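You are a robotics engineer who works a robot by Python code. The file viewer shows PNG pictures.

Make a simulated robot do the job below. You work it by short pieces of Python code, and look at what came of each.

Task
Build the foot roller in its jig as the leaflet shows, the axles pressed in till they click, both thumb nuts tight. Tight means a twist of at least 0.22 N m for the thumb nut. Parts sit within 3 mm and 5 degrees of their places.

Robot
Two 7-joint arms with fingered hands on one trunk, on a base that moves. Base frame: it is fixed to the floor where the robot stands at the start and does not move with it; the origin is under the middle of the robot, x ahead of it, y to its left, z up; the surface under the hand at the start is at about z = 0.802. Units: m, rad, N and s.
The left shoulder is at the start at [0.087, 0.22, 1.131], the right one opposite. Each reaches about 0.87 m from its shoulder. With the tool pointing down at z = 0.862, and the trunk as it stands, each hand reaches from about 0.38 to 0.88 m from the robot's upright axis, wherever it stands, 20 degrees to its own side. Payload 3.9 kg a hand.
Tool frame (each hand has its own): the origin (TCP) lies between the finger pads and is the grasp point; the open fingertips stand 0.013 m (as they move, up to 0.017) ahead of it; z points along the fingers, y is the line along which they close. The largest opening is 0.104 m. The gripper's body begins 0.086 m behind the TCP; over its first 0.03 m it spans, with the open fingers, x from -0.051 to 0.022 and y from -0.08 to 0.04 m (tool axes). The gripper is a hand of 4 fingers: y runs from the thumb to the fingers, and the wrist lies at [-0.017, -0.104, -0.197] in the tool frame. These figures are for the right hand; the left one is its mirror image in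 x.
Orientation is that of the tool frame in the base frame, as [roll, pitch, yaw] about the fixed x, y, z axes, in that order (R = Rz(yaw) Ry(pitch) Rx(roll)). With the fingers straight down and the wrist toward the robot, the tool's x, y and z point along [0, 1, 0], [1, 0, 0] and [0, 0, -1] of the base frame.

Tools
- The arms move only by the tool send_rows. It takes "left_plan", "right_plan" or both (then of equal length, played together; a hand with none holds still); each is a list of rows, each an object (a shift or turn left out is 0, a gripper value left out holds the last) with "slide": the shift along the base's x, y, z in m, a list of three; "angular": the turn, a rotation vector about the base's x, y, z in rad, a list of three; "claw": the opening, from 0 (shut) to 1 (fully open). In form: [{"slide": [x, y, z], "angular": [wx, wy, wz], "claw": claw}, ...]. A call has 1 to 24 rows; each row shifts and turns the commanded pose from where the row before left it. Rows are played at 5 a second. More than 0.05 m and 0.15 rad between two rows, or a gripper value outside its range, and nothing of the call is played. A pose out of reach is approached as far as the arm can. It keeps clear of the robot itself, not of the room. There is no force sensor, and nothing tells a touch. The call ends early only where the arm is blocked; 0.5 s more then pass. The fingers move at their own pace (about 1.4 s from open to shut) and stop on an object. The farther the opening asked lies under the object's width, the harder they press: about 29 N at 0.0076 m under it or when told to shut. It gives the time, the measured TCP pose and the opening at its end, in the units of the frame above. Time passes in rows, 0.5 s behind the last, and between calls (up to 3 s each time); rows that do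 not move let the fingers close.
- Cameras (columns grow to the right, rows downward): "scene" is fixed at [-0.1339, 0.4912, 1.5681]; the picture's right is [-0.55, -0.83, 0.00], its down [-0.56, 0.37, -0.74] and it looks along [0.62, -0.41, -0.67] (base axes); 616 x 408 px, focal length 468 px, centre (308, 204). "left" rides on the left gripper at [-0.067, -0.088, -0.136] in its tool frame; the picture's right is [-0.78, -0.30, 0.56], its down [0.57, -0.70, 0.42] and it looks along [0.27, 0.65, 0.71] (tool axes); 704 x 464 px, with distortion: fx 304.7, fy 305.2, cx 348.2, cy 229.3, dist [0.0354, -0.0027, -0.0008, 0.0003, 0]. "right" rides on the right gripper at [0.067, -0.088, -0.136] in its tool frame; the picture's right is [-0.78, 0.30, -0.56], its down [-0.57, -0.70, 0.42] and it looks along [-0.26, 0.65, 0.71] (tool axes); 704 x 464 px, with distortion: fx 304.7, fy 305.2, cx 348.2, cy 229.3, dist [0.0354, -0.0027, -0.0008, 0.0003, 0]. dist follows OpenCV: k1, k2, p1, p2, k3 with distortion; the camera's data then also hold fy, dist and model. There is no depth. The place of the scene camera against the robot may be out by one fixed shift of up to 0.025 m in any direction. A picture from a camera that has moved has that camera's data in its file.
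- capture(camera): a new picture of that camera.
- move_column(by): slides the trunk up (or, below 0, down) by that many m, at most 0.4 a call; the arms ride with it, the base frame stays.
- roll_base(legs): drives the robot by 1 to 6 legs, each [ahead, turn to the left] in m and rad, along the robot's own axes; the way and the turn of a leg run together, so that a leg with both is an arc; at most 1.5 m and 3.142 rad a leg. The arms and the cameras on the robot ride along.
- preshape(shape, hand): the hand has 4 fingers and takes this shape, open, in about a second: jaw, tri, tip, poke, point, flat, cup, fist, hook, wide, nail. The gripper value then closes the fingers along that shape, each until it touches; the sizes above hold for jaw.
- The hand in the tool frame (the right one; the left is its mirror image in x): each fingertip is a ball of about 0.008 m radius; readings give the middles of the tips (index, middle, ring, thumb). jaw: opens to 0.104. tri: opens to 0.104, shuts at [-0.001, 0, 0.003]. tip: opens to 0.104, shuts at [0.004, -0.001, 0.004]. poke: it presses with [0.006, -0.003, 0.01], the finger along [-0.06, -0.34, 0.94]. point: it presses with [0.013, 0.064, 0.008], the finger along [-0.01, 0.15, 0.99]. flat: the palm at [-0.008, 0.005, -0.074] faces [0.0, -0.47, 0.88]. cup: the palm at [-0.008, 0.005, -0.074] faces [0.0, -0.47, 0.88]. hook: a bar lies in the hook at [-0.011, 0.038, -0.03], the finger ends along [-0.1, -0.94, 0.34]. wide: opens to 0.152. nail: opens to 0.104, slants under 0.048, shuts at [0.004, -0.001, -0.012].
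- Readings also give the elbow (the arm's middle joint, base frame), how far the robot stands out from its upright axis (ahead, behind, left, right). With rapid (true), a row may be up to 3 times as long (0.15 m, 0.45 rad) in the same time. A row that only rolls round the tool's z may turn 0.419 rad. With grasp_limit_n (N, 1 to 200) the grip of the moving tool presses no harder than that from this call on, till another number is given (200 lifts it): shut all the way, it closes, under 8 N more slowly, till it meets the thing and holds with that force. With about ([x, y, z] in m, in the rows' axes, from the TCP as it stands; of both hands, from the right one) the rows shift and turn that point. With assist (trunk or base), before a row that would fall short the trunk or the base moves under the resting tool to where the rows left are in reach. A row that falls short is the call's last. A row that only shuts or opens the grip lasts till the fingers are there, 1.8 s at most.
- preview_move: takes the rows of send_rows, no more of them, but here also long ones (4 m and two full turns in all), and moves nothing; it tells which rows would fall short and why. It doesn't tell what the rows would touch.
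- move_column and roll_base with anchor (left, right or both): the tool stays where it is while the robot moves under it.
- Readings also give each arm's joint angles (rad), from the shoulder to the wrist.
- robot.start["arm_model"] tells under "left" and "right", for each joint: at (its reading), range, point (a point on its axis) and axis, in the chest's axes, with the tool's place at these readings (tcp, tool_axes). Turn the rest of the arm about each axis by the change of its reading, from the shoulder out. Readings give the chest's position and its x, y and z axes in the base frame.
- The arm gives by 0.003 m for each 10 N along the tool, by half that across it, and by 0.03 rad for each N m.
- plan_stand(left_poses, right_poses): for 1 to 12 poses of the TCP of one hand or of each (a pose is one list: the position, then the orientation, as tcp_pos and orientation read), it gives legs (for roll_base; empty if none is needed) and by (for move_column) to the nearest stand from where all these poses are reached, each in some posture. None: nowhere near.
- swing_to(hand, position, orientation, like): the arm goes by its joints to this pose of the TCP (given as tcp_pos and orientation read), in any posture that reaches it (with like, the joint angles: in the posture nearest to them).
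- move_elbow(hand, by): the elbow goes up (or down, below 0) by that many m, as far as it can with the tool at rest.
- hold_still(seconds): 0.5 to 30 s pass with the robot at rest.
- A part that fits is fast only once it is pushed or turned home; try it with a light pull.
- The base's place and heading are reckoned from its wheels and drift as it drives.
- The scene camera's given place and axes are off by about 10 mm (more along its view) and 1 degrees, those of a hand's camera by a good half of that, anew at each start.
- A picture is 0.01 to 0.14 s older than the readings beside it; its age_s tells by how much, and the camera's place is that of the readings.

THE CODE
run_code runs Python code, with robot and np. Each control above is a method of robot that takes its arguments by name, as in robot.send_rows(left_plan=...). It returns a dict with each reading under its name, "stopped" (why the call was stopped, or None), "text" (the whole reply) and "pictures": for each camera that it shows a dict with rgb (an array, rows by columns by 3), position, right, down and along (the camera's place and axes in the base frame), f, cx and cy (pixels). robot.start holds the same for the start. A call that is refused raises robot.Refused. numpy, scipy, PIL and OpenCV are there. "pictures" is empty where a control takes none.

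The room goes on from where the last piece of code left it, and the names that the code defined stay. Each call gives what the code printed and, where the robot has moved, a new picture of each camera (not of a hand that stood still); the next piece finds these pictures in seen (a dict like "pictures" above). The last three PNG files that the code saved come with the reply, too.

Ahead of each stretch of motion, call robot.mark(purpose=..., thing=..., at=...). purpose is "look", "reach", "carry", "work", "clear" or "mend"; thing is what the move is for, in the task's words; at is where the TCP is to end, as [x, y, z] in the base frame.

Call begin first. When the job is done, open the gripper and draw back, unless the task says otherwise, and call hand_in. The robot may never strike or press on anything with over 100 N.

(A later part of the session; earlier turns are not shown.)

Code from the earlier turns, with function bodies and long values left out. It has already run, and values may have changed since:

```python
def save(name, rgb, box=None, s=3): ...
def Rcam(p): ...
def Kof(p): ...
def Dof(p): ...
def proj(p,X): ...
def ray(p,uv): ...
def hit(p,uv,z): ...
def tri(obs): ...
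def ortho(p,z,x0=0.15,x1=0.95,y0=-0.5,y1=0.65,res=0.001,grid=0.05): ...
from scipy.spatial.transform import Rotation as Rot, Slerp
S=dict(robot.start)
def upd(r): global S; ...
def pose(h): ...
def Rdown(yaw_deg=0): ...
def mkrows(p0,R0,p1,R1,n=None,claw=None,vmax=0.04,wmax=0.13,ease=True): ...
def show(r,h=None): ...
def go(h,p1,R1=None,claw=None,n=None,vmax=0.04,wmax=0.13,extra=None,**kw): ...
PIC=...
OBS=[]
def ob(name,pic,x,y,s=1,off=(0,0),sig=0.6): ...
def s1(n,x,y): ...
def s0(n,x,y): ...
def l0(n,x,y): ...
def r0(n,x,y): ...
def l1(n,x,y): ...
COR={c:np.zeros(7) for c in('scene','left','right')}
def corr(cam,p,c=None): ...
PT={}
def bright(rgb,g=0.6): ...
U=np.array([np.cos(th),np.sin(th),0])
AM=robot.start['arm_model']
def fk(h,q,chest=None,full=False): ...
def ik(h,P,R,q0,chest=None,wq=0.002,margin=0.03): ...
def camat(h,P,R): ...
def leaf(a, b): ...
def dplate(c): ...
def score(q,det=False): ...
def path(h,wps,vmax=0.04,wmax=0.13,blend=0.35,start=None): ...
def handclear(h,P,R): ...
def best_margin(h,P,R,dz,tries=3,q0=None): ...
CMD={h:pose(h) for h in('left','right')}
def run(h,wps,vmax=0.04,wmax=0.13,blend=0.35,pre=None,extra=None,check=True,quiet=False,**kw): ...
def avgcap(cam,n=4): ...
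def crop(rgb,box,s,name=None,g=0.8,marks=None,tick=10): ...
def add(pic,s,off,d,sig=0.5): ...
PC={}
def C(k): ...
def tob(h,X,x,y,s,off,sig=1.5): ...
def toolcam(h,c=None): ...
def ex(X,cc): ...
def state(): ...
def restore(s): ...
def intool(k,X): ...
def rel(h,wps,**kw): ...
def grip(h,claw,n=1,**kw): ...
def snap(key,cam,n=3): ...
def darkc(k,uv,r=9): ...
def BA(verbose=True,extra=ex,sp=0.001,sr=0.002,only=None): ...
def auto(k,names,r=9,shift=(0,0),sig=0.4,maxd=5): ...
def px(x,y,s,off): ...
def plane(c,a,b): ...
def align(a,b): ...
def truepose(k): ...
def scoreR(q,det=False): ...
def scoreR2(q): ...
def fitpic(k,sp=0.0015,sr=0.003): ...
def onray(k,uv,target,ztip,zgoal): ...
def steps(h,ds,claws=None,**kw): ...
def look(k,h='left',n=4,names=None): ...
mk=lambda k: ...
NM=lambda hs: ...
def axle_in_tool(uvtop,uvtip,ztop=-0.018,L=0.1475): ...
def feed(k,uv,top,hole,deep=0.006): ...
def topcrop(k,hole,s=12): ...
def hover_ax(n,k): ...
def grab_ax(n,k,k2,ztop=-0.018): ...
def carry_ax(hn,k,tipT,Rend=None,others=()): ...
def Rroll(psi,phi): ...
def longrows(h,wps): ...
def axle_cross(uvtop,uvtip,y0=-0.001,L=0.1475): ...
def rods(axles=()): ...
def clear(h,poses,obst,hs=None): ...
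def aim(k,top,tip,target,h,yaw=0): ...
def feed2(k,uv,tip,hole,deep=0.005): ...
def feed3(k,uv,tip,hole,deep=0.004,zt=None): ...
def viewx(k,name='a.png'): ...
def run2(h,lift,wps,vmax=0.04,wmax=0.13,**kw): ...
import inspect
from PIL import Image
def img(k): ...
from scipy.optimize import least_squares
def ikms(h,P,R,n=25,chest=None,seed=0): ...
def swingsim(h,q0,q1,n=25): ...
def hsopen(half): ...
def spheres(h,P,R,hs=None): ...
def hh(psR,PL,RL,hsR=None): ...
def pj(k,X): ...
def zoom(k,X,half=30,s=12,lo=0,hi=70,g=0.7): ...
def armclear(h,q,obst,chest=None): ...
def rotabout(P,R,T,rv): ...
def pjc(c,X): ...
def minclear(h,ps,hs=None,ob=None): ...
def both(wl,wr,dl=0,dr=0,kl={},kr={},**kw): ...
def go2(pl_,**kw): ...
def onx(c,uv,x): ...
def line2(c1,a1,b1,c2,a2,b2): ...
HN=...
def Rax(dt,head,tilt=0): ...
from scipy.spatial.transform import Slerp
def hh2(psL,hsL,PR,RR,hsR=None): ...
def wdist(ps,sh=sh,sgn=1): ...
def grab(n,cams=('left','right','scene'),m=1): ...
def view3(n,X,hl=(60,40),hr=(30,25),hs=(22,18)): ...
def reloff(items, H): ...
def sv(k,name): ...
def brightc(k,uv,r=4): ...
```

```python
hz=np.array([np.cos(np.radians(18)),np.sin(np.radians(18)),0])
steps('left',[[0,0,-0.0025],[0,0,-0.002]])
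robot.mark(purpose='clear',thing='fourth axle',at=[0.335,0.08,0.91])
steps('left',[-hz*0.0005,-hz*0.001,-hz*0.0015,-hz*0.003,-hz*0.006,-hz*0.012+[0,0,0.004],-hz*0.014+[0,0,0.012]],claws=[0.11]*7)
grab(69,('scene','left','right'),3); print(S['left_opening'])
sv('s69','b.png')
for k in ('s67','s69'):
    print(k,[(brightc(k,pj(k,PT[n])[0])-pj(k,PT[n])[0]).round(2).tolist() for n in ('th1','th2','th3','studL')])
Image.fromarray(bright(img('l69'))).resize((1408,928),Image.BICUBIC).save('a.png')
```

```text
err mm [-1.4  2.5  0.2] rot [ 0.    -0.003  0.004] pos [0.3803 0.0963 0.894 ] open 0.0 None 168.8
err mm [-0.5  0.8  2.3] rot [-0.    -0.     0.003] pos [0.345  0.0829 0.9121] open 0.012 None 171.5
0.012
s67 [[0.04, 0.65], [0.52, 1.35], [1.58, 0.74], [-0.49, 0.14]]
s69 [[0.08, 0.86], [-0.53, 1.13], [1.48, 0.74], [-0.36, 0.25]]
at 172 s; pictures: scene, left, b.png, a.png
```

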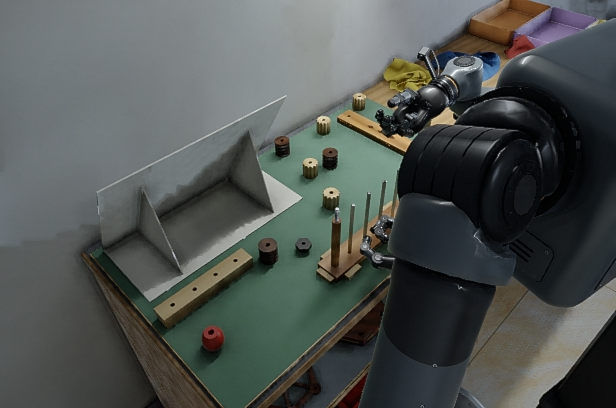

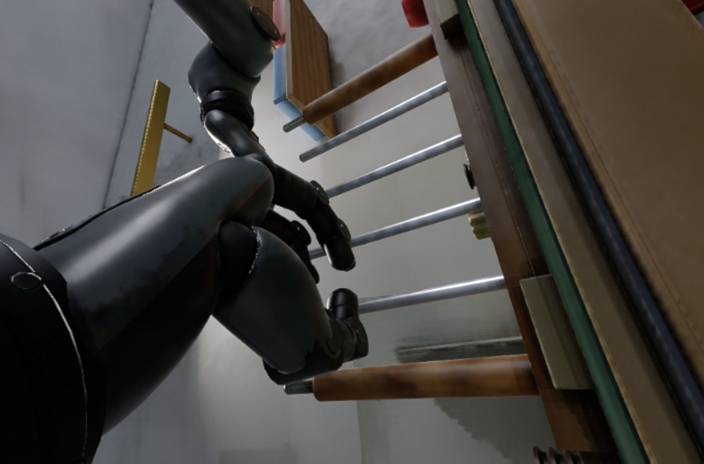

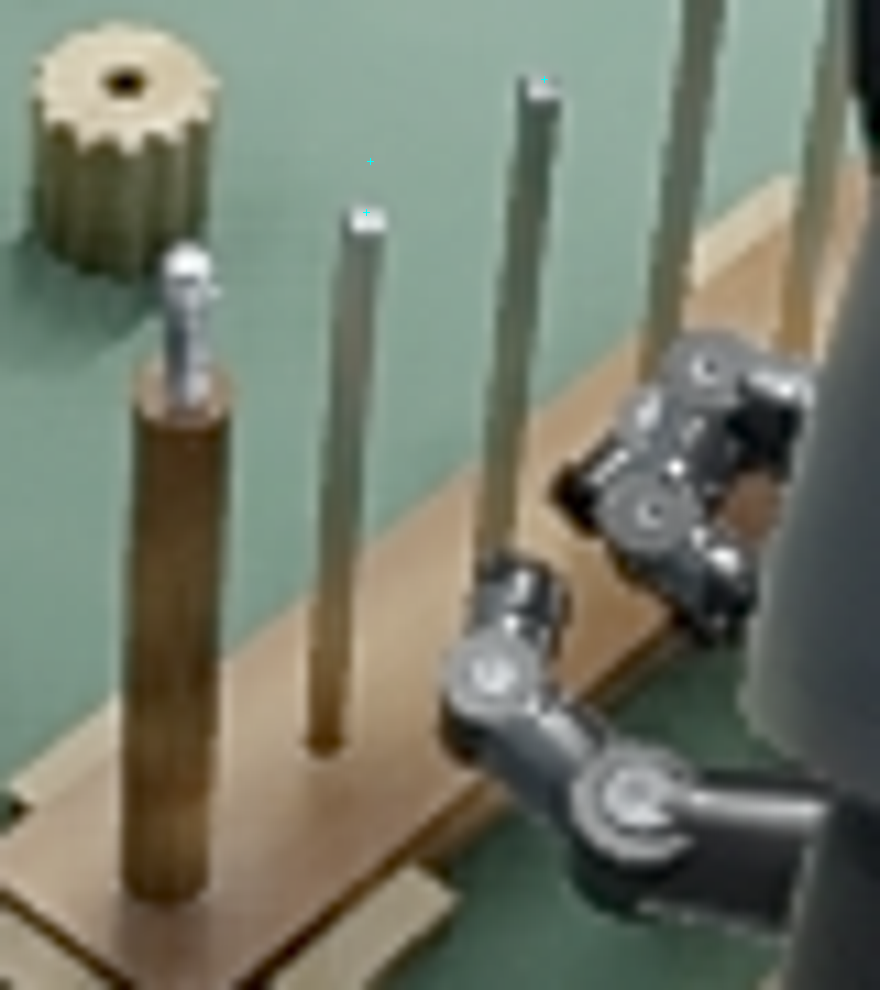

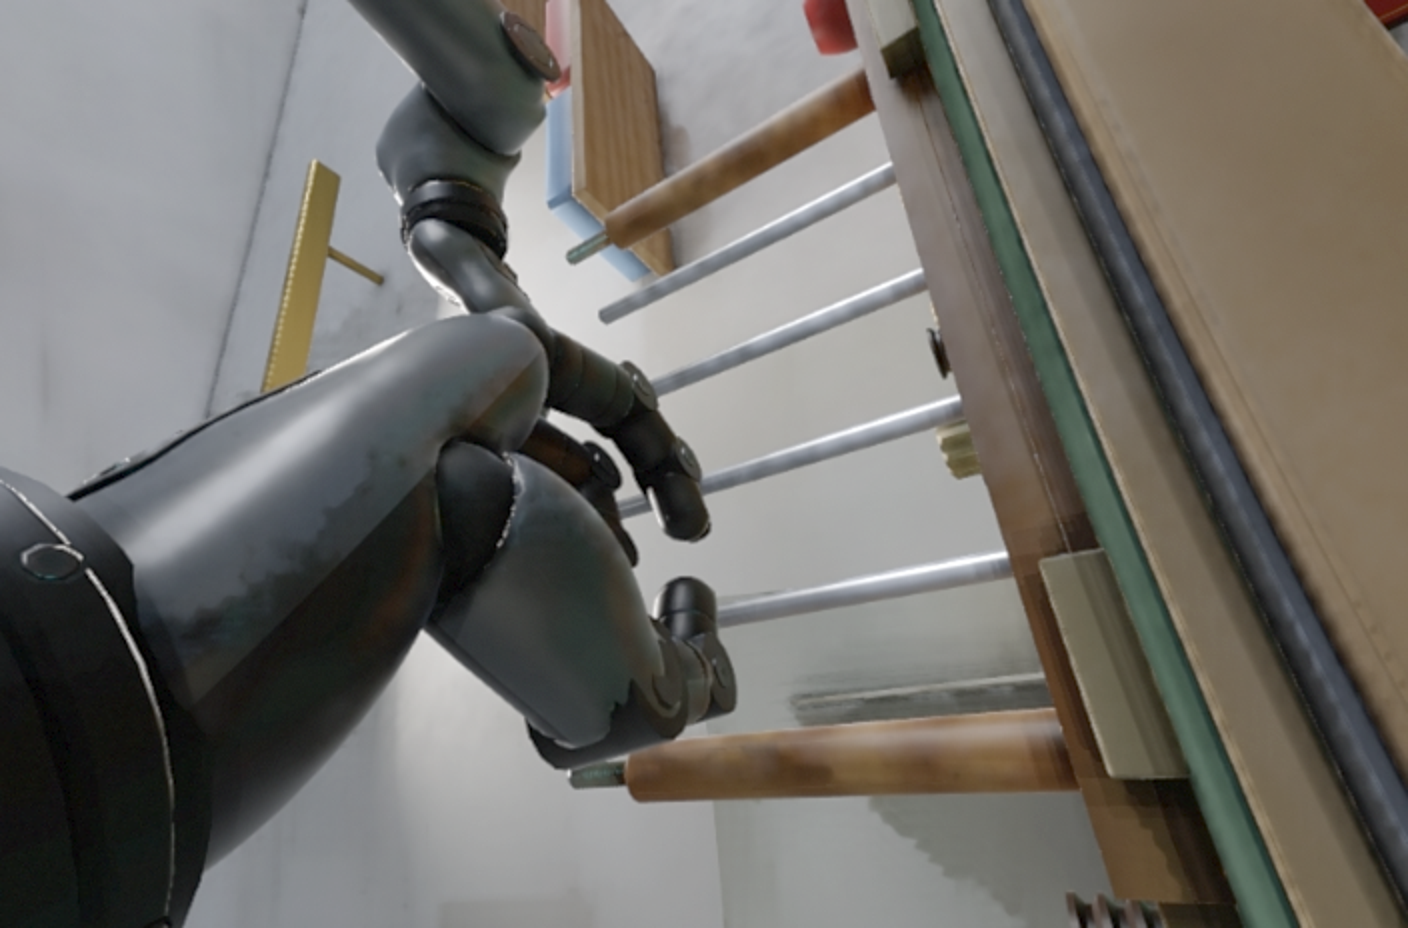

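```python
OB=rods(['h1','h2','h3','h4'])
R0=CMD['left'][1]; RdF=Rdown(-25); sl=Slerp([0,1],Rot.concatenate([R0,RdF]))
wl=[(np.array([0.352,0.09,1.02]),R0,0.11),(np.array([0.42,0.135,1.05]),sl(0.12),0.11),(np.array([0.495,0.195,1.045]),sl(0.55),0.11),(np.array([PT['dF'][0],PT['dF'][1],1.07]),RdF,0.11)]
rows,ps=path('left',wl); print(len(rows),wdist(ps))
for p in ps: print(np.round(p[0],3),{k:v for k,v in clear('left',[p],OB,HN).items() if v[0]<0.04})
R0=CMD['right'][1]; RdJ=Rdown(-10); sr=Slerp([0,1],Rot.concatenate([R0,RdJ])); print(np.degrees((RdJ*R0.inv()).magnitude()))
wr=[(np.array([0.50,-0.15,1.11]),sr(0.45),0.4),(np.array([PT['dJ'][0],PT['dJ'][1],1.09]),RdJ,0.62)]
rows,psr=path('right',wr); print(len(rows),wdist(psr,np.array([0.087,-0.22,1.313]),-1),minclear('right',psr,hsopen(0.03)))
plan=both(wl,wr)
```

```text
17 0.25123173978347785
[0.346 0.082 0.91 ] {'table': (-0.013, 21), 'postL': (0.039, 13), 'h1': (0.031, 0), 'h2': (0.03, 1)}
[0.347 0.083 0.929] {'table': (0.006, 21), 'postL': (0.037, 13), 'h1': (0.03, 0), 'h2': (0.029, 1)}
[0.349 0.086 0.968] {'postL': (0.034, 13), 'studL': (0.039, 13), 'h1': (0.026, 0), 'h2': (0.027, 1)}
[0.354 0.091 1.005] {'studL': (0.034, 13), 'h1': (0.034, 0)}
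[0.373 0.104 1.029] {'studL': (0.027, 14)}
[0.403 0.124 1.042] {'studL': (0.036, 15)}
[0.426 0.14  1.049] {}
[0.44  0.151 1.049] {}
[0.454 0.163 1.048] {}
[0.468 0.174 1.047] {}
[0.482 0.185 1.046] {}
[0.491 0.195 1.046] {}
[0.489 0.203 1.05 ] {}
[0.484 0.211 1.054] {}
[0.479 0.218 1.059] {}
[0.474 0.226 1.063] {}
[0.469 0.233 1.068] {}
[0.466 0.237 1.07 ] {}
124.31274363773427
18 0.2955189179723956 (0.036, 'studR')
PREVIEW ['every row is in reach', 'left fingertips at the last pose, as now bent (base frame): [[0.474, 0.226, 1.084], [0.467, 0.25, 1.118], [0.472, 0.269, 1.126], [0.453, 0.244, 1.085]]', 'right fingertips at the last pose, as now bent (base frame): [[0.443, -0.391, 1.087], [0.44, -0.409, 1.086], [0.417, -0.425, 1.144], [0.415, -0.394, 1.087]]']
at 172 s; pictures: scene
```

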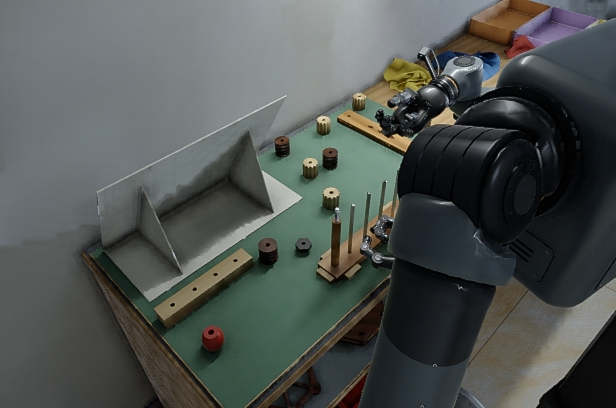

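```python
robot.mark(purpose='reach',thing='dark rollers of layer 1',at=[0.466,0.237,0.836])
go2(plan)
r=robot.preshape(shape='tri',hand='left'); upd(r)
r=robot.move_column(by=-0.17); upd(r); print(r['stopped'],S['chest position'])
for h in ('left','right'):
    CMD[h]=(CMD[h][0]+np.array([0,0,-0.17]),CMD[h][1]); p,R=pose(h); print(h,np.round((p-CMD[h][0])*1000,1),S[h+'_joint angles'],S[h+'_fingertips'])
grab(70,m=4)
Image.fromarray(bright(img('l70'))).resize((1408,928),Image.BICUBIC).save('a.png')
Image.fromarray(bright(img('r70'))).resize((1408,928),Image.BICUBIC).save('b.png')
```

```text
stopped None t 175.7
left [0.4658 0.2373 1.072 ] err [-0.5  0.4  2. ] [0.002 0.001 0.001] 0.012 [0.017, 0.66, -0.03, 2.436, 0.742, -1.583, 0.171]
right [ 0.4296 -0.397   1.09  ] err [ 0.4 -0.8  0. ] [-0.     0.005 -0.   ] 0.0627 [0.328, 2.377, -0.792, 2.173, -1.417, 0.326, -2.566]
None [0.0007, 0.0004, 1.1338]
left [-0.2  1.6  3.3] [0.016, 0.66, -0.03, 2.435, 0.74, -1.58, 0.168] [[-0.0124, 0.0597, 0.0033], [0.0116, 0.0583, 0.0042], [0.0297, -0.007, -0.0535], [0.0, -0.0605, 0.0013]]
right [-0.3 -0.1  0.7] [0.326, 2.375, -0.791, 2.173, -1.419, 0.326, -2.564] [[0.0102, 0.0392, 0.0048], [-0.011, 0.04, 0.0041], [-0.0298, -0.0065, -0.0546], [0.0007, -0.0396, 0.0036]]
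at 179 s; pictures: scene, right, left, a.png, b.png
```

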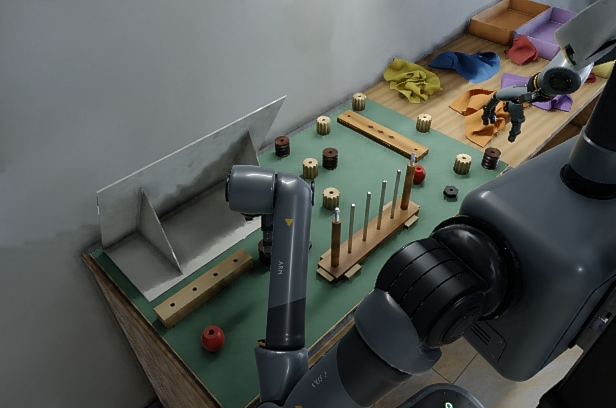

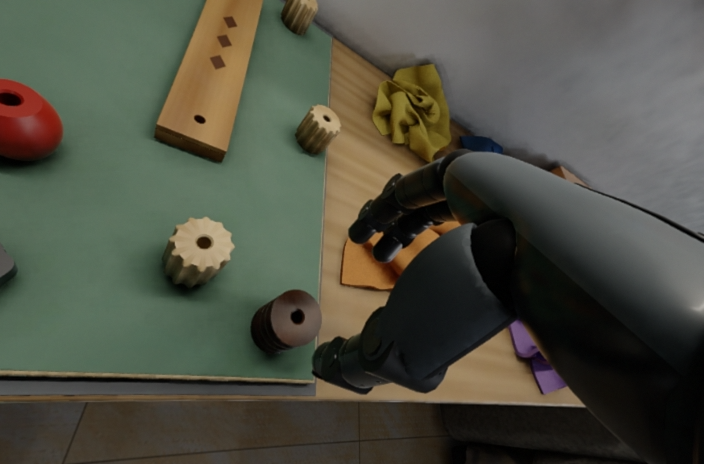

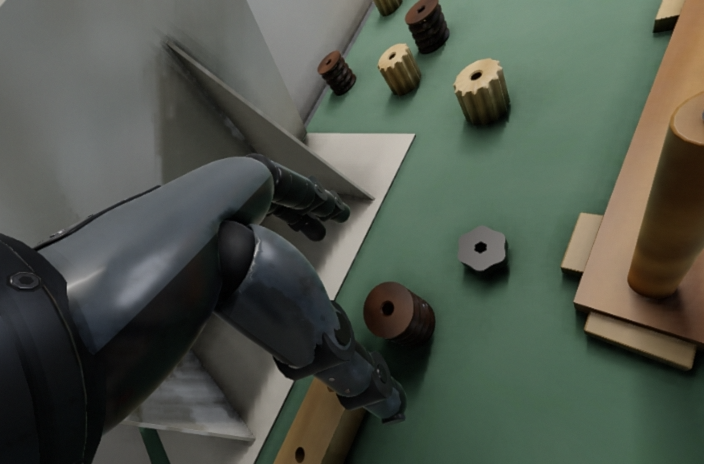

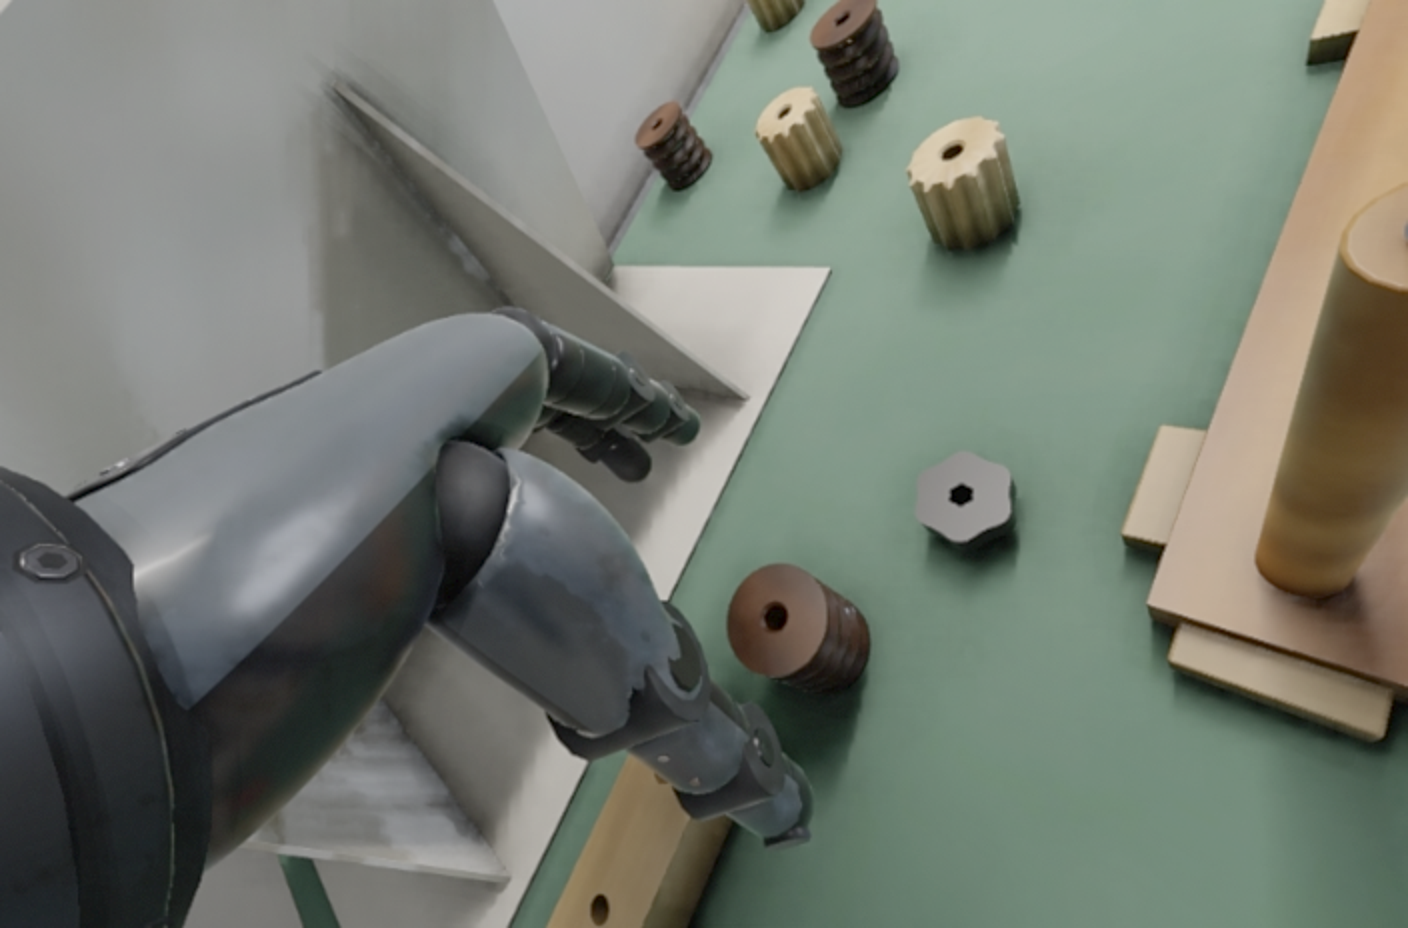

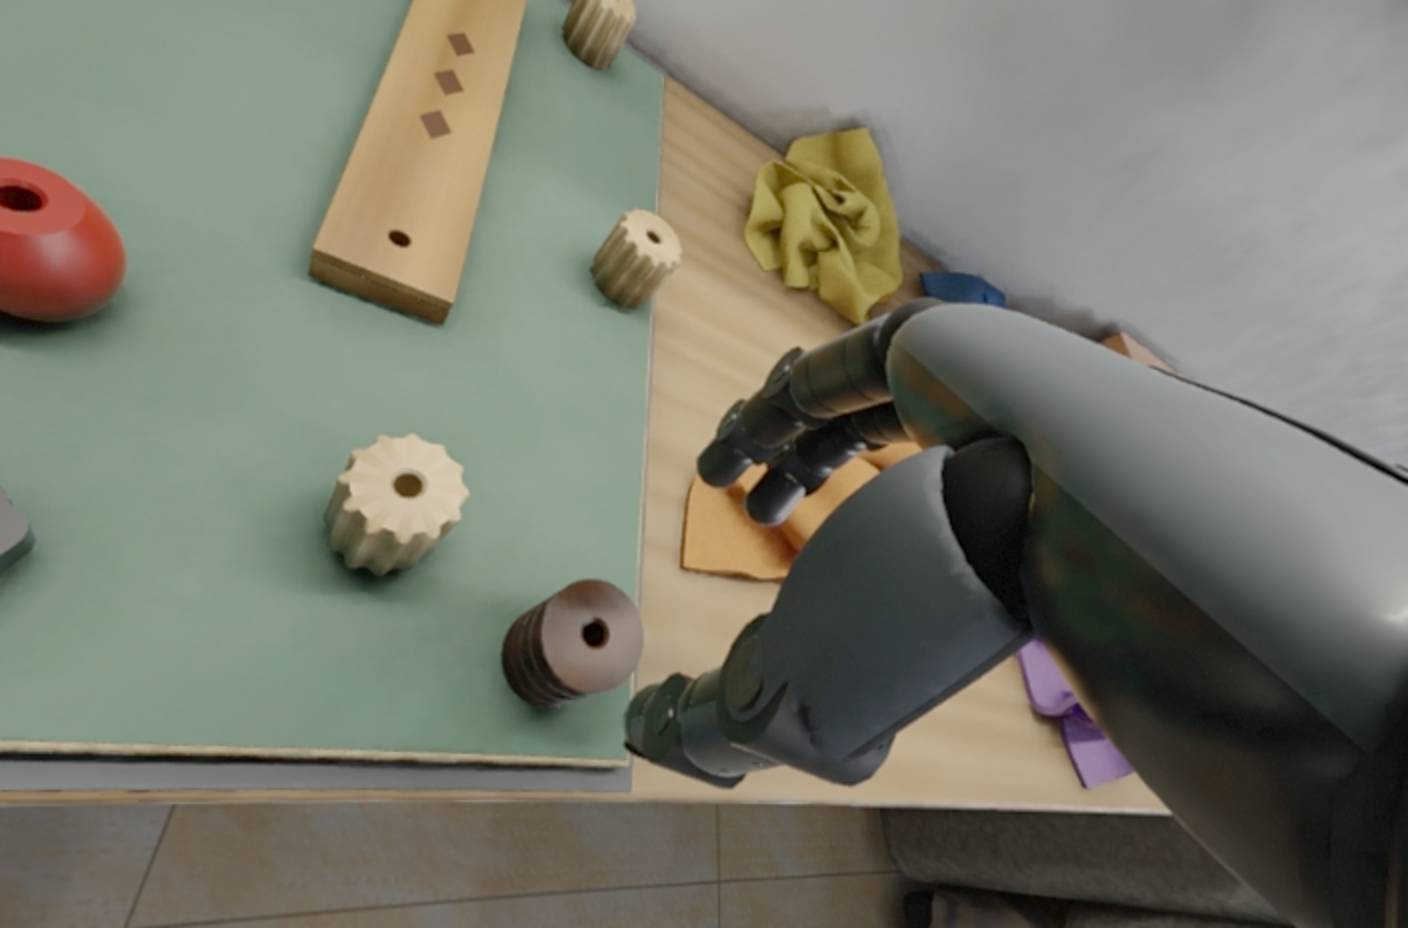

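```python
print(S['left_elbow'],S['right_elbow'])
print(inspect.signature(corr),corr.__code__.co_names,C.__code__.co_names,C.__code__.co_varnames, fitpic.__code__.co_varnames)
print([o for o in OBS if o[0] in ('r52','r53')][:3], sorted(set(o[0] for o in OBS if o[0][0]=='r')))
auto('l70',['dF','nutL','lE'],r=8,sig=0.4); auto('l70',['lC','dD','dA'],r=5,sig=0.7); fitpic('l70')
print(truepose('l70')[0]-CMD['left'][0], hit(C('l70'),darkc('l70',pj('l70',PT['dF'])[0],8)[0],0.8536))
auto('r70',['rR','lG','dJ'],r=11,sig=0.5,maxd=12); auto('r70',['railN','lI','dia1','dia2','dia3'],r=8,sig=0.5,maxd=8)
nm=['dA','dD','lB','lC','lE','lG','lH','lI','dJ','nutR','rL','railN','railF','dia1','dia2','dia3']
crop(img('s70'),(260,85,510,215),6,'a.png',g=0.7,marks=pj('s70',[PT[n] for n in nm]))
nm2=['dA','dD','lB','lC','lE','lG','lH','lI','rR','nutR','railN','railF','dia1','dia2','dia3','studR','th4']
crop(img('r50'),(0,150,360,464),4,'b.png',g=0.7,marks=pj('r50',[PT[n] for n in nm2]))
```

```text
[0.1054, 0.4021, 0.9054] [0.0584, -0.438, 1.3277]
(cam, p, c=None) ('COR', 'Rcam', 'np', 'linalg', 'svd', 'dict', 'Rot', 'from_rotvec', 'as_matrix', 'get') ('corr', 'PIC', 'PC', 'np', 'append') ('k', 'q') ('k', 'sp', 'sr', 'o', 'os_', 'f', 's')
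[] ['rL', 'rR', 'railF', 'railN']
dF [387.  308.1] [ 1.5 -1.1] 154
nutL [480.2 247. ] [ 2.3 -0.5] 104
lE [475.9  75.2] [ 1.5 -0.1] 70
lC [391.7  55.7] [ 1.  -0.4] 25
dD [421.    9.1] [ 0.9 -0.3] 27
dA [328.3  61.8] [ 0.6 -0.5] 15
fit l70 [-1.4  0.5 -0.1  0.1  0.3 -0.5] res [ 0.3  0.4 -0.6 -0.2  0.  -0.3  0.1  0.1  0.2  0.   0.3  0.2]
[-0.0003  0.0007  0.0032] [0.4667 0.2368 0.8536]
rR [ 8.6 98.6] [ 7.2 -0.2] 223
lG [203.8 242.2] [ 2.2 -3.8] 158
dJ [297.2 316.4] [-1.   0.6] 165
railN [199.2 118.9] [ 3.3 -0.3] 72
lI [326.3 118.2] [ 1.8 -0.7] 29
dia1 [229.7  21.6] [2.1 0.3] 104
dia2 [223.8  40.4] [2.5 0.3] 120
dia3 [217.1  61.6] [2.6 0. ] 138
at 179 s; pictures: a.png, b.png
```

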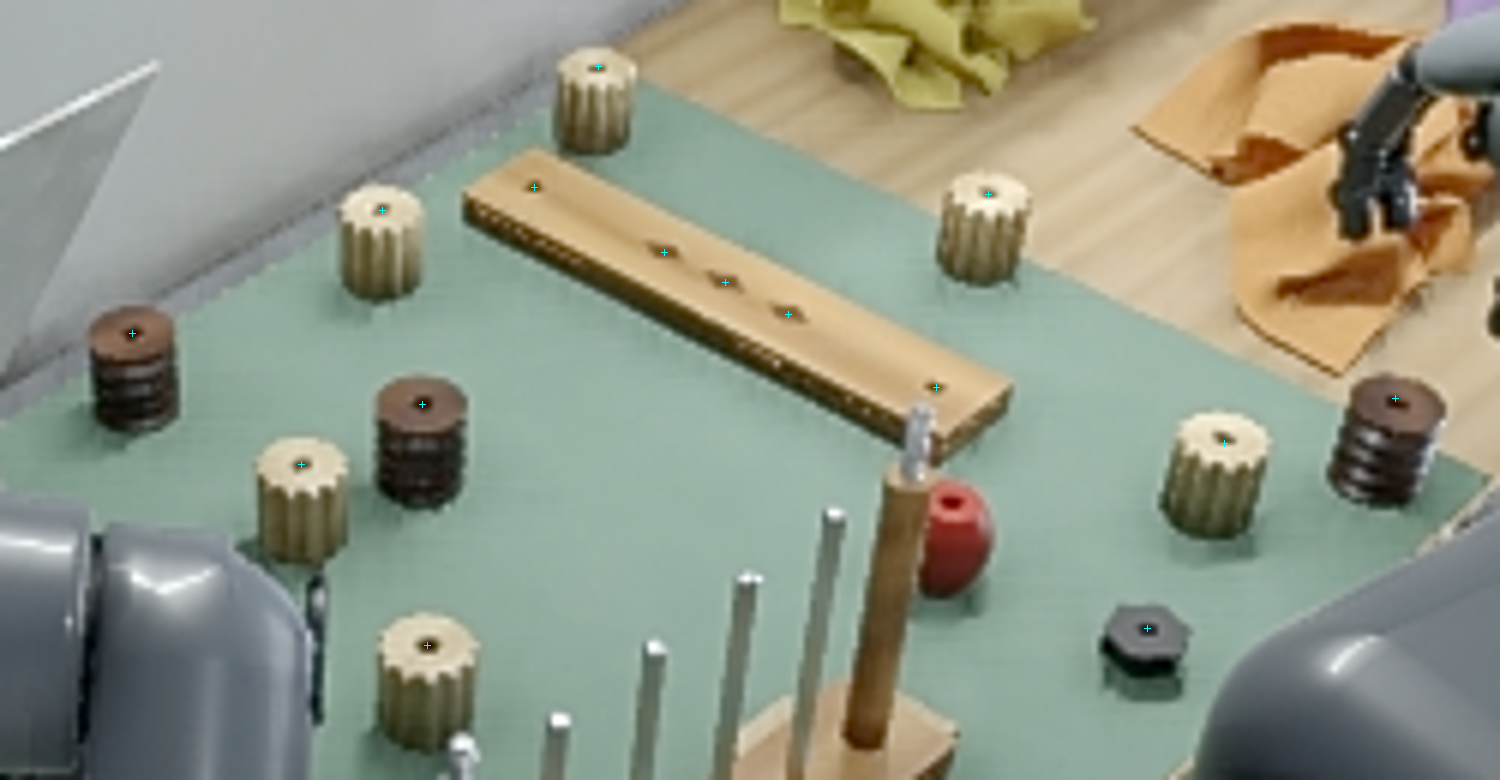

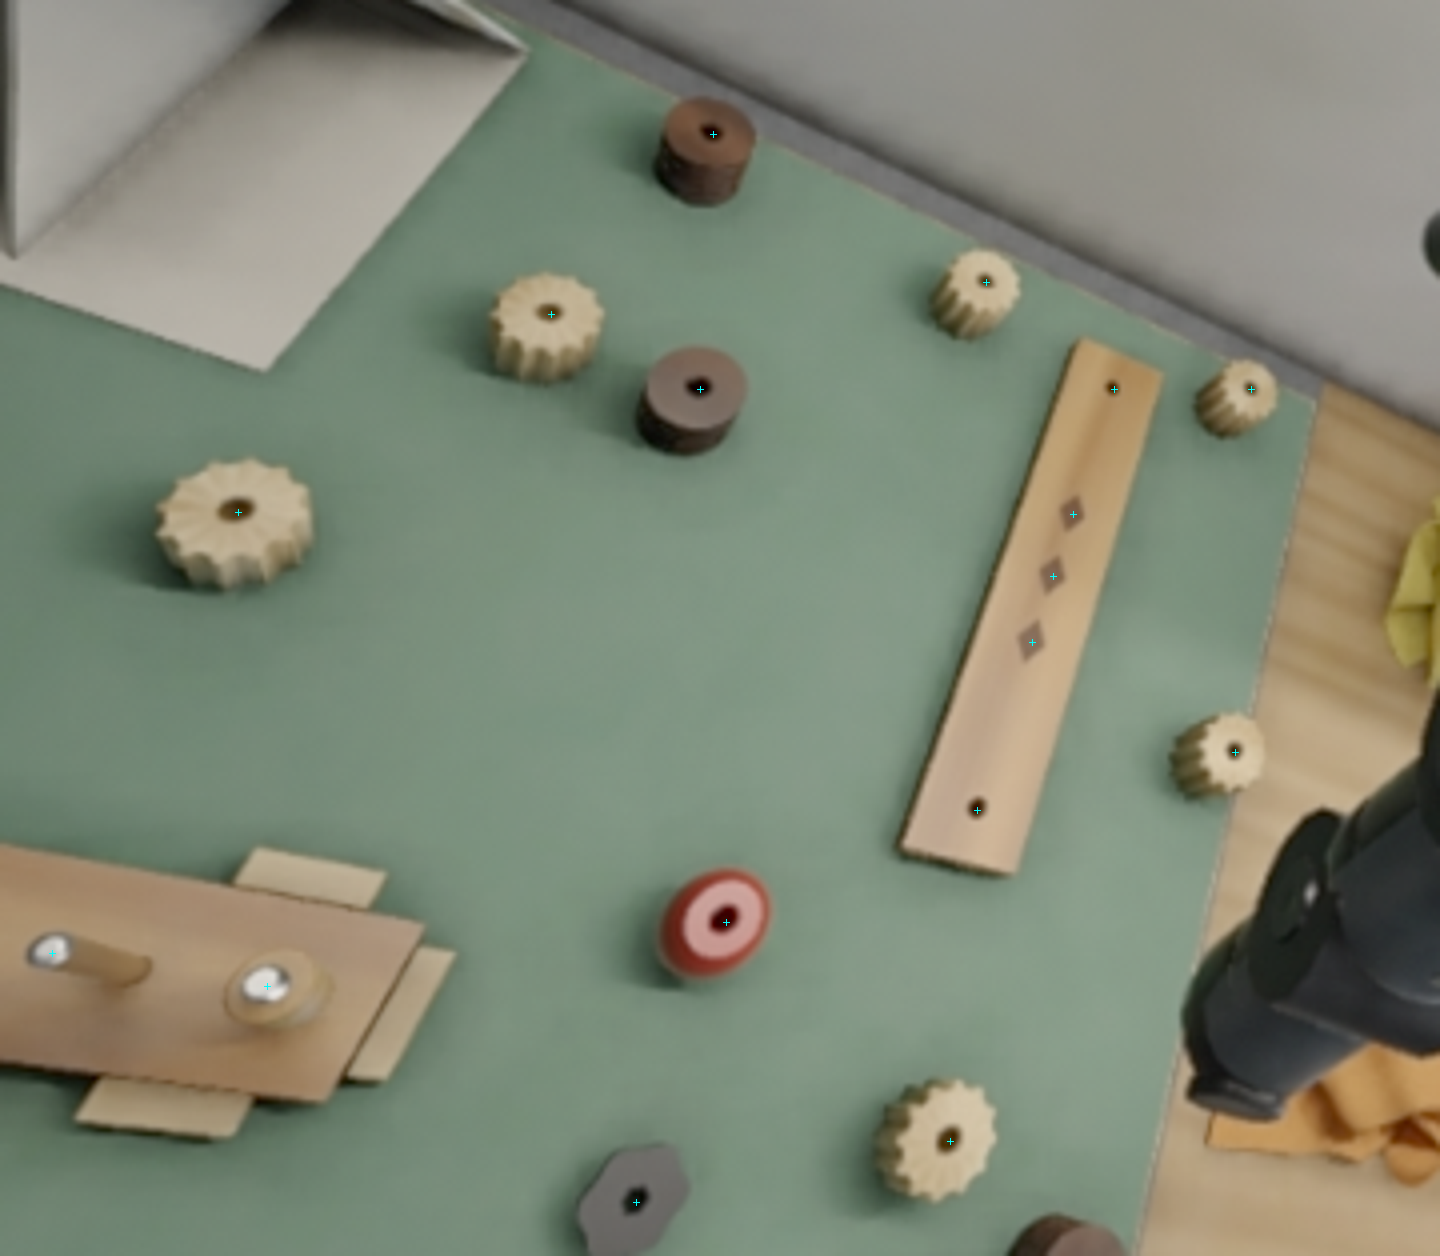

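```python
print(OBS[-1])
import io,contextlib
with contextlib.redirect_stdout(io.StringIO()):
    auto('r50',['dA','dD','lB','lC','lE','lG','lH','lI','rR','nutR','railN','railF','dia1','dia2','dia3'],r=5,sig=0.3,maxd=3)
    auto('s70',['dA','dD','lB','lC','lE','lG','lH','lI','dJ','nutR','railN','railF','dia1','dia2','dia3','rL','rR'],r=3,sig=0.25,maxd=2)
add('r50',4,(0,150),{'studR':(266,984),'th4':(50,950)},sig=0.4)
def miniBA(keys,free,cams=('right',),pprior=None,sp=0.0012,sr=0.002,cs=(0.003,0.01)):
    obs=[o for o in OBS if o[1] in keys and o[0] in PT]
    P0={n:PT[n].copy() for n in PT}; C0={c:COR[c].copy() for c in cams}
    def setx(x):
        i=0
        for c in cams: COR[c]=np.append(C0[c][:6]+x[i:i+6],C0[c][6]); i+=6
        for k in keys: PC[k]=x[i:i+6]; i+=6
        for n in free: PT[n]=P0[n]+x[i:i+3]; i+=3
    def f(x):
        setx(x); r=[]; cc={k:C(k) for k in keys}
        for k in keys:
            os_=[o for o in obs if o[1]==k]
            if os_: r.append(((pjc(cc[k],[PT[o[0]] for o in os_])-np.array([o[2] for o in os_]))/np.array([[o[3]] for o in os_])).ravel())
        i=0
        for c in cams: r.append(x[i:i+6]/np.array([cs[0]]*3+[cs[1]]*3)); i+=6
        for k in keys: r.append(x[i:i+6]/np.array([sp]*3+[sr]*3)); i+=6
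        for n in free:
            s=free[n]; z=0.8535 if n[0] in 'dlr' and len(n)==2 else P0[n][2]
            r.append(np.array([x[i]/s,x[i+1]/s,(PT[n][2]-z)/0.0006])); i+=3
        return np.concatenate(r)
    s=least_squares(f,np.zeros(6*len(cams)+6*len(keys)+3*len(free)),x_scale=0.001,loss='soft_l1',f_scale=2); setx(s.x)
    print('cost',round(s.cost,1),'n',len(obs))
    for c in cams: print(c,np.round(COR[c],4),'was',np.round(C0[c],4))
    for k in keys: print(k,np.round(PC[k]*1000,1),'rms',np.round(np.sqrt(np.mean([np.sum((pj(k,PT[o[0]])[0]-o[2])**2) for o in obs if o[1]==k])),2))
    print({n:np.round((PT[n]-P0[n])*1000,1).tolist() for n in free})
print(PC['r53'],PC['l70'])
free={n:0.001 for n in ['dA','dD','lB','lC','lE','rR','railN','railF','dia1','dia2','dia3','nutR']}; free.update({n:0.005 for n in ['lG','lH','lI','dJ']})
miniBA(['r50','r52','r53','r70','s70','l53','l70'],free)
```

```text
('dia3', 'r70', array([217.1313,  61.5895]), 0.5)
[-0.0027  0.004  -0.      0.0053  0.0021 -0.0023] [-0.0014  0.0005 -0.0001  0.0001  0.0003 -0.0005]
cost 22.6 n 70
right [-0.0044  0.0009 -0.0023 -0.0026  0.0009 -0.0224  0.    ] was [-0.002  -0.0015 -0.0018 -0.0054 -0.0018 -0.022   0.    ]
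r50 [ 0.6 -0.5  0.1 -1.   1.   0.2] rms 0.14
r52 [-0.4  1.   0.7 -0.1 -0.2  0.1] rms 0.96
r53 [-0.7  0.9  0.   0.8 -0.2 -0.2] rms 1.33
r70 [ 0.1 -1.  -1.   0.4 -0.5 -0.1] rms 0.11
s70 [-0.  -0.   0.2  0.2 -0.1  0.7] rms 0.14
l53 [-1.4 -0.4  1.2 -0.8  1.8 -0.6] rms 0.88
l70 [-1.3  0.5 -0.4  0.5 -0.3 -0.5] rms 0.38
{'dA': [-0.2, 0.1, 0.6], 'dD': [-0.0, -0.1, 0.5], 'lB': [-0.3, 0.1, 0.9], 'lC': [-0.1, 0.0, 0.5], 'lE': [0.2, -0.2, -0.0], 'rR': [0.5, 0.2, -0.6], 'railN': [0.6, 0.0, -0.1], 'railF': [0.1, -0.0, 0.2], 'dia1': [0.2, 0.3, 0.3], 'dia2': [0.7, 0.2, 0.1], 'dia3': [0.2, 0.1, 0.2], 'nutR': [0.4, -0.1, -0.4], 'lG': [-0.1, 1.7, 3.0], 'lH': [1.2, -0.5, -1.4], 'lI': [0.0, 0.6, 1.3], 'dJ': [-2.2, 2.3, -0.5]}
at 179 s; pictures: none, as the robot has not moved
```

```python
def jac(h,q,chest=None):
    p,R,pts,axs=fk(h,q,chest,full=True); pts=np.array(pts); axs=np.array(axs)
    return p,R,np.vstack([np.cross(axs,p-pts).T,axs.T]),pts
def follow(h,q,ps,chest=None,k=0.0,W=None):
    rg=np.array(AM[h]['range']); out=[]; q=np.array(q,float); W=np.ones(7) if W is None else np.array(W)
    for (P0,R0),(P1,R1) in zip(ps[:-1],ps[1:]):
        rv=(R1*R0.inv()).as_rotvec()
        for t in (0.25,0.5,0.75,1,1):
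            P=P0+(P1-P0)*t; R=Rot.from_rotvec(rv*t)*R0
            p,Rm,J,pts=jac(h,q,chest); e=np.concatenate([P-p,Rot.from_matrix(R.as_matrix()@Rm.T).as_rotvec()])
            Jw=J*W; Ji=Jw.T@np.linalg.inv(Jw@Jw.T+1e-5*np.eye(6)); dq=W*(Ji@e)
            m=0.35; g=np.maximum(rg[:,0]+m-q,0)-np.maximum(q-rg[:,1]+m,0)
            dq+=(np.eye(7)-np.linalg.pinv(J)@J)@(k*g)
            q=np.clip(q+dq,rg[:,0],rg[:,1])
        out.append(q.copy())
    return out
ch=np.array([0,0,1.3025])
for k in (0,0.3):
    print(np.round(follow('right',[0.26,0.878,-0.686,1.745,-0.777,1.045,-1.922],plan[3],ch,k)[-1],2),[0.328,2.377,-0.792,2.173,-1.417,0.326,-2.566])
    print(np.round(follow('left',[-0.372,0.606,-0.831,1.737,-2.276,-0.89,1.241],plan[2],ch,k)[-1],2),[0.017,0.66,-0.03,2.436,0.742,-1.583,0.171])
```

```text
[ 0.32  2.38 -0.79  2.17 -1.43  0.32 -2.55] [0.328, 2.377, -0.792, 2.173, -1.417, 0.326, -2.566]
[ 0.02  0.64 -0.03  2.43  0.73 -1.58  0.16] [0.017, 0.66, -0.03, 2.436, 0.742, -1.583, 0.171]
[ 0.37  2.36 -0.82  2.18 -1.46  0.35 -2.54] [0.328, 2.377, -0.792, 2.173, -1.417, 0.326, -2.566]
[ 0.02  0.59 -0.03  2.43  0.7  -1.62  0.13] [0.017, 0.66, -0.03, 2.436, 0.742, -1.583, 0.171]
at 179 s; pictures: none, as the robot has not moved
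```

```python
def trimodel(gap,roller=False):
    a=gap/2+0.0075
    L=[(-0.0095,a,0.004,0.008),(-0.0098,0.014+0.75*a,-0.012,0.009),(-0.01,0.032+0.4*a,-0.035,0.010),(-0.011,0.034+0.2*a,-0.056,0.010),(-0.012,0.035,-0.077,0.014),
       (0.011,a,0.004,0.008),(0.011,0.014+0.75*a,-0.012,0.009),(0.011,0.032+0.4*a,-0.035,0.010),(0.011,0.034,-0.077,0.014),
       (0.033,0.033,-0.035,0.010),(0.0325,0.02,-0.035,0.0085),(0.032,0.006,-0.037,0.009),(0.030,-0.007,-0.054,0.008),(0.034,0.031,-0.057,0.010),(0.036,0.028,-0.08,0.015),
       (0,-a,0.003,0.008),(0,-0.017-0.72*a,-0.02,0.010),(0.001,-0.032-0.4*a,-0.05,0.013),(0.002,-0.04,-0.075,0.022),
       (0,-0.012,-0.105,0.028),(0.025,-0.012,-0.105,0.028),(0.013,-0.065,-0.145,0.04),(-0.067,-0.088,-0.136,0.022),(-0.04,-0.075,-0.14,0.012),(0.017,-0.104,-0.197,0.055)]
    if roller: L+=[(0.013*np.cos(t),0.013*np.sin(t),z,0.0065) for t in np.linspace(0,2*np.pi,8,endpoint=False) for z in (-0.010,0.018)]
    return np.array(L)
loose=['dA','dD','dF','dJ','lB','lC','lE','lG','lH','lI','rL','rR']; stack={'h1':0,'h2':0,'h3':0,'h4':0}; nuts=['nutL','nutR']; railon=[True]
def obst(skip=()):
    o=[x for x in rods(['h1','h2','h3','h4']) if x[0] not in skip]
    o+=[(n,PT[n][:2],0.812,0.8536,0.019) for n in loose if n not in skip]+[(n,PT[n][:2],0.812,0.831,0.018) for n in nuts if n not in skip]
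    o+=[('st'+n,PT[n][:2],0.83,0.8306+0.0415*k,0.019) for n,k in stack.items() if k and 'st'+n not in skip]
    if railon[0] and 'rail' not in skip: o+=[('rail%d'%i,(PT['railN']+(PT['railF']-PT['railN'])*t)[:2],0.812,0.83,0.027) for i,t in enumerate(np.linspace(0,1,8))]
    o+=[('hold%d'%i,(PT['ab4']+(PT['ab1']-PT['ab4'])*t)[:2],0.812,0.842,0.02) for i,t in enumerate(np.linspace(-0.1,1.1,7))]
    return o
def dense(ps,n=2):
    o=[ps[0]]
    for (P0,R0),(P1,R1) in zip(ps[:-1],ps[1:]):
        rv=(R1*R0.inv()).as_rotvec()
        for i in range(1,n+1): o.append((P0+(P1-P0)*i/n,Rot.from_rotvec(rv*i/n)*R0))
    return o
def chk(h,ps,hs,skip=(),q0=None,lim=0.02,chest=None,pr=True):
    ob=obst(skip); q0=S[h+'_joint angles'] if q0 is None else q0
    qs=follow(h,q0,ps,chest); rg=np.array(AM[h]['range'])
    mg=np.array([np.minimum(q-rg[:,0],rg[:,1]-q) for q in qs]); j=np.unravel_index(mg.argmin(),mg.shape)
    err=max(np.linalg.norm(fk(h,q,chest)[0]-p[0]) for q,p in zip(qs,ps[1:]))
    ac=min(armclear(h,q,ob,chest) for q in qs)
    cl=clear(h,dense(ps),ob,hs); E=np.array(fk(h,qs[-1],chest,full=True)[2])[3]
    if pr: print(h,len(ps)-1,'rows; margin',round(mg.min(),2),'q%d'%(j[1]+1),'row',j[0],'err',round(err,4),'forearm',ac,'hand',{k:v for k,v in cl.items() if v[0]<lim and not (k=='table' and v[0]>0.004)},'end q',np.round(qs[-1],2).tolist(),'elbow',np.round(E,2).tolist())
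    return qs[-1]
def P3(xy,z): return np.array([xy[0],xy[1],z])
ZG=0.8365; ZH=1.004
h='left'; Rg=Rdown(-25); Rr=Rdown(-12)
PT['dF'][:2]=[0.4666,0.2368]
_,ps=path(h,[(P3(PT['dF'],ZG),Rg,0.6)]); q=chk(h,ps,trimodel(0.07),['dF'])
wc=[(P3(PT['dF'],0.89),Rg,0),(np.array([0.50,0.13,0.99]),Rdown(-20),0),(P3(PT['h4']+0.05*U,ZH+0.012),Rr,0),(P3(PT['h4'],ZH),Rr,0)]
_,ps=path(h,wc,start=ps[-1]); q=chk(h,ps,trimodel(0.038,True),['dF'],q)
for z in (0.945,0.93):
    _,p2=path(h,[(P3(PT['h4'],z),Rr,0)],start=ps[-1]); chk(h,p2,trimodel(0.05,True),['dF','h4'],q)
```

```text
left 3 rows; margin 0.1 q4 row 0 err 0.0 forearm (0.117, 'rL') hand {} end q [-0.1, 0.62, -0.12, 2.36, 0.62, -1.4, 0.1] elbow [0.07, 0.39, 0.9]
left 12 rows; margin 0.0 q6 row 8 err 0.0223 forearm (0.033, 'studL') hand {'table': (0.0, 26), 'h4': (0.013, 32), 'hold0': (0.019, 26)} end q [0.92, 0.38, -0.9, 2.39, 0.53, -2.01, 1.3] elbow [0.33, 0.27, 0.99]
left 2 rows; margin 0.0 q6 row 0 err 0.001 forearm (0.039, 'studL') hand {'postR': (0.017, 32), 'h3': (0.019, 11)} end q [0.85, 0.48, -1.06, 2.39, 0.43, -1.94, 1.35] elbow [0.31, 0.3, 0.98]
left 3 rows; margin 0.0 q6 row 0 err 0.0057 forearm (0.036, 'studL') hand {'postR': (0.017, 32), 'h3': (0.013, 12)} end q [0.84, 0.51, -1.11, 2.39, 0.41, -1.9, 1.37] elbow [0.31, 0.31, 0.98]
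at 179 s; pictures: none, as the robot has not moved
```

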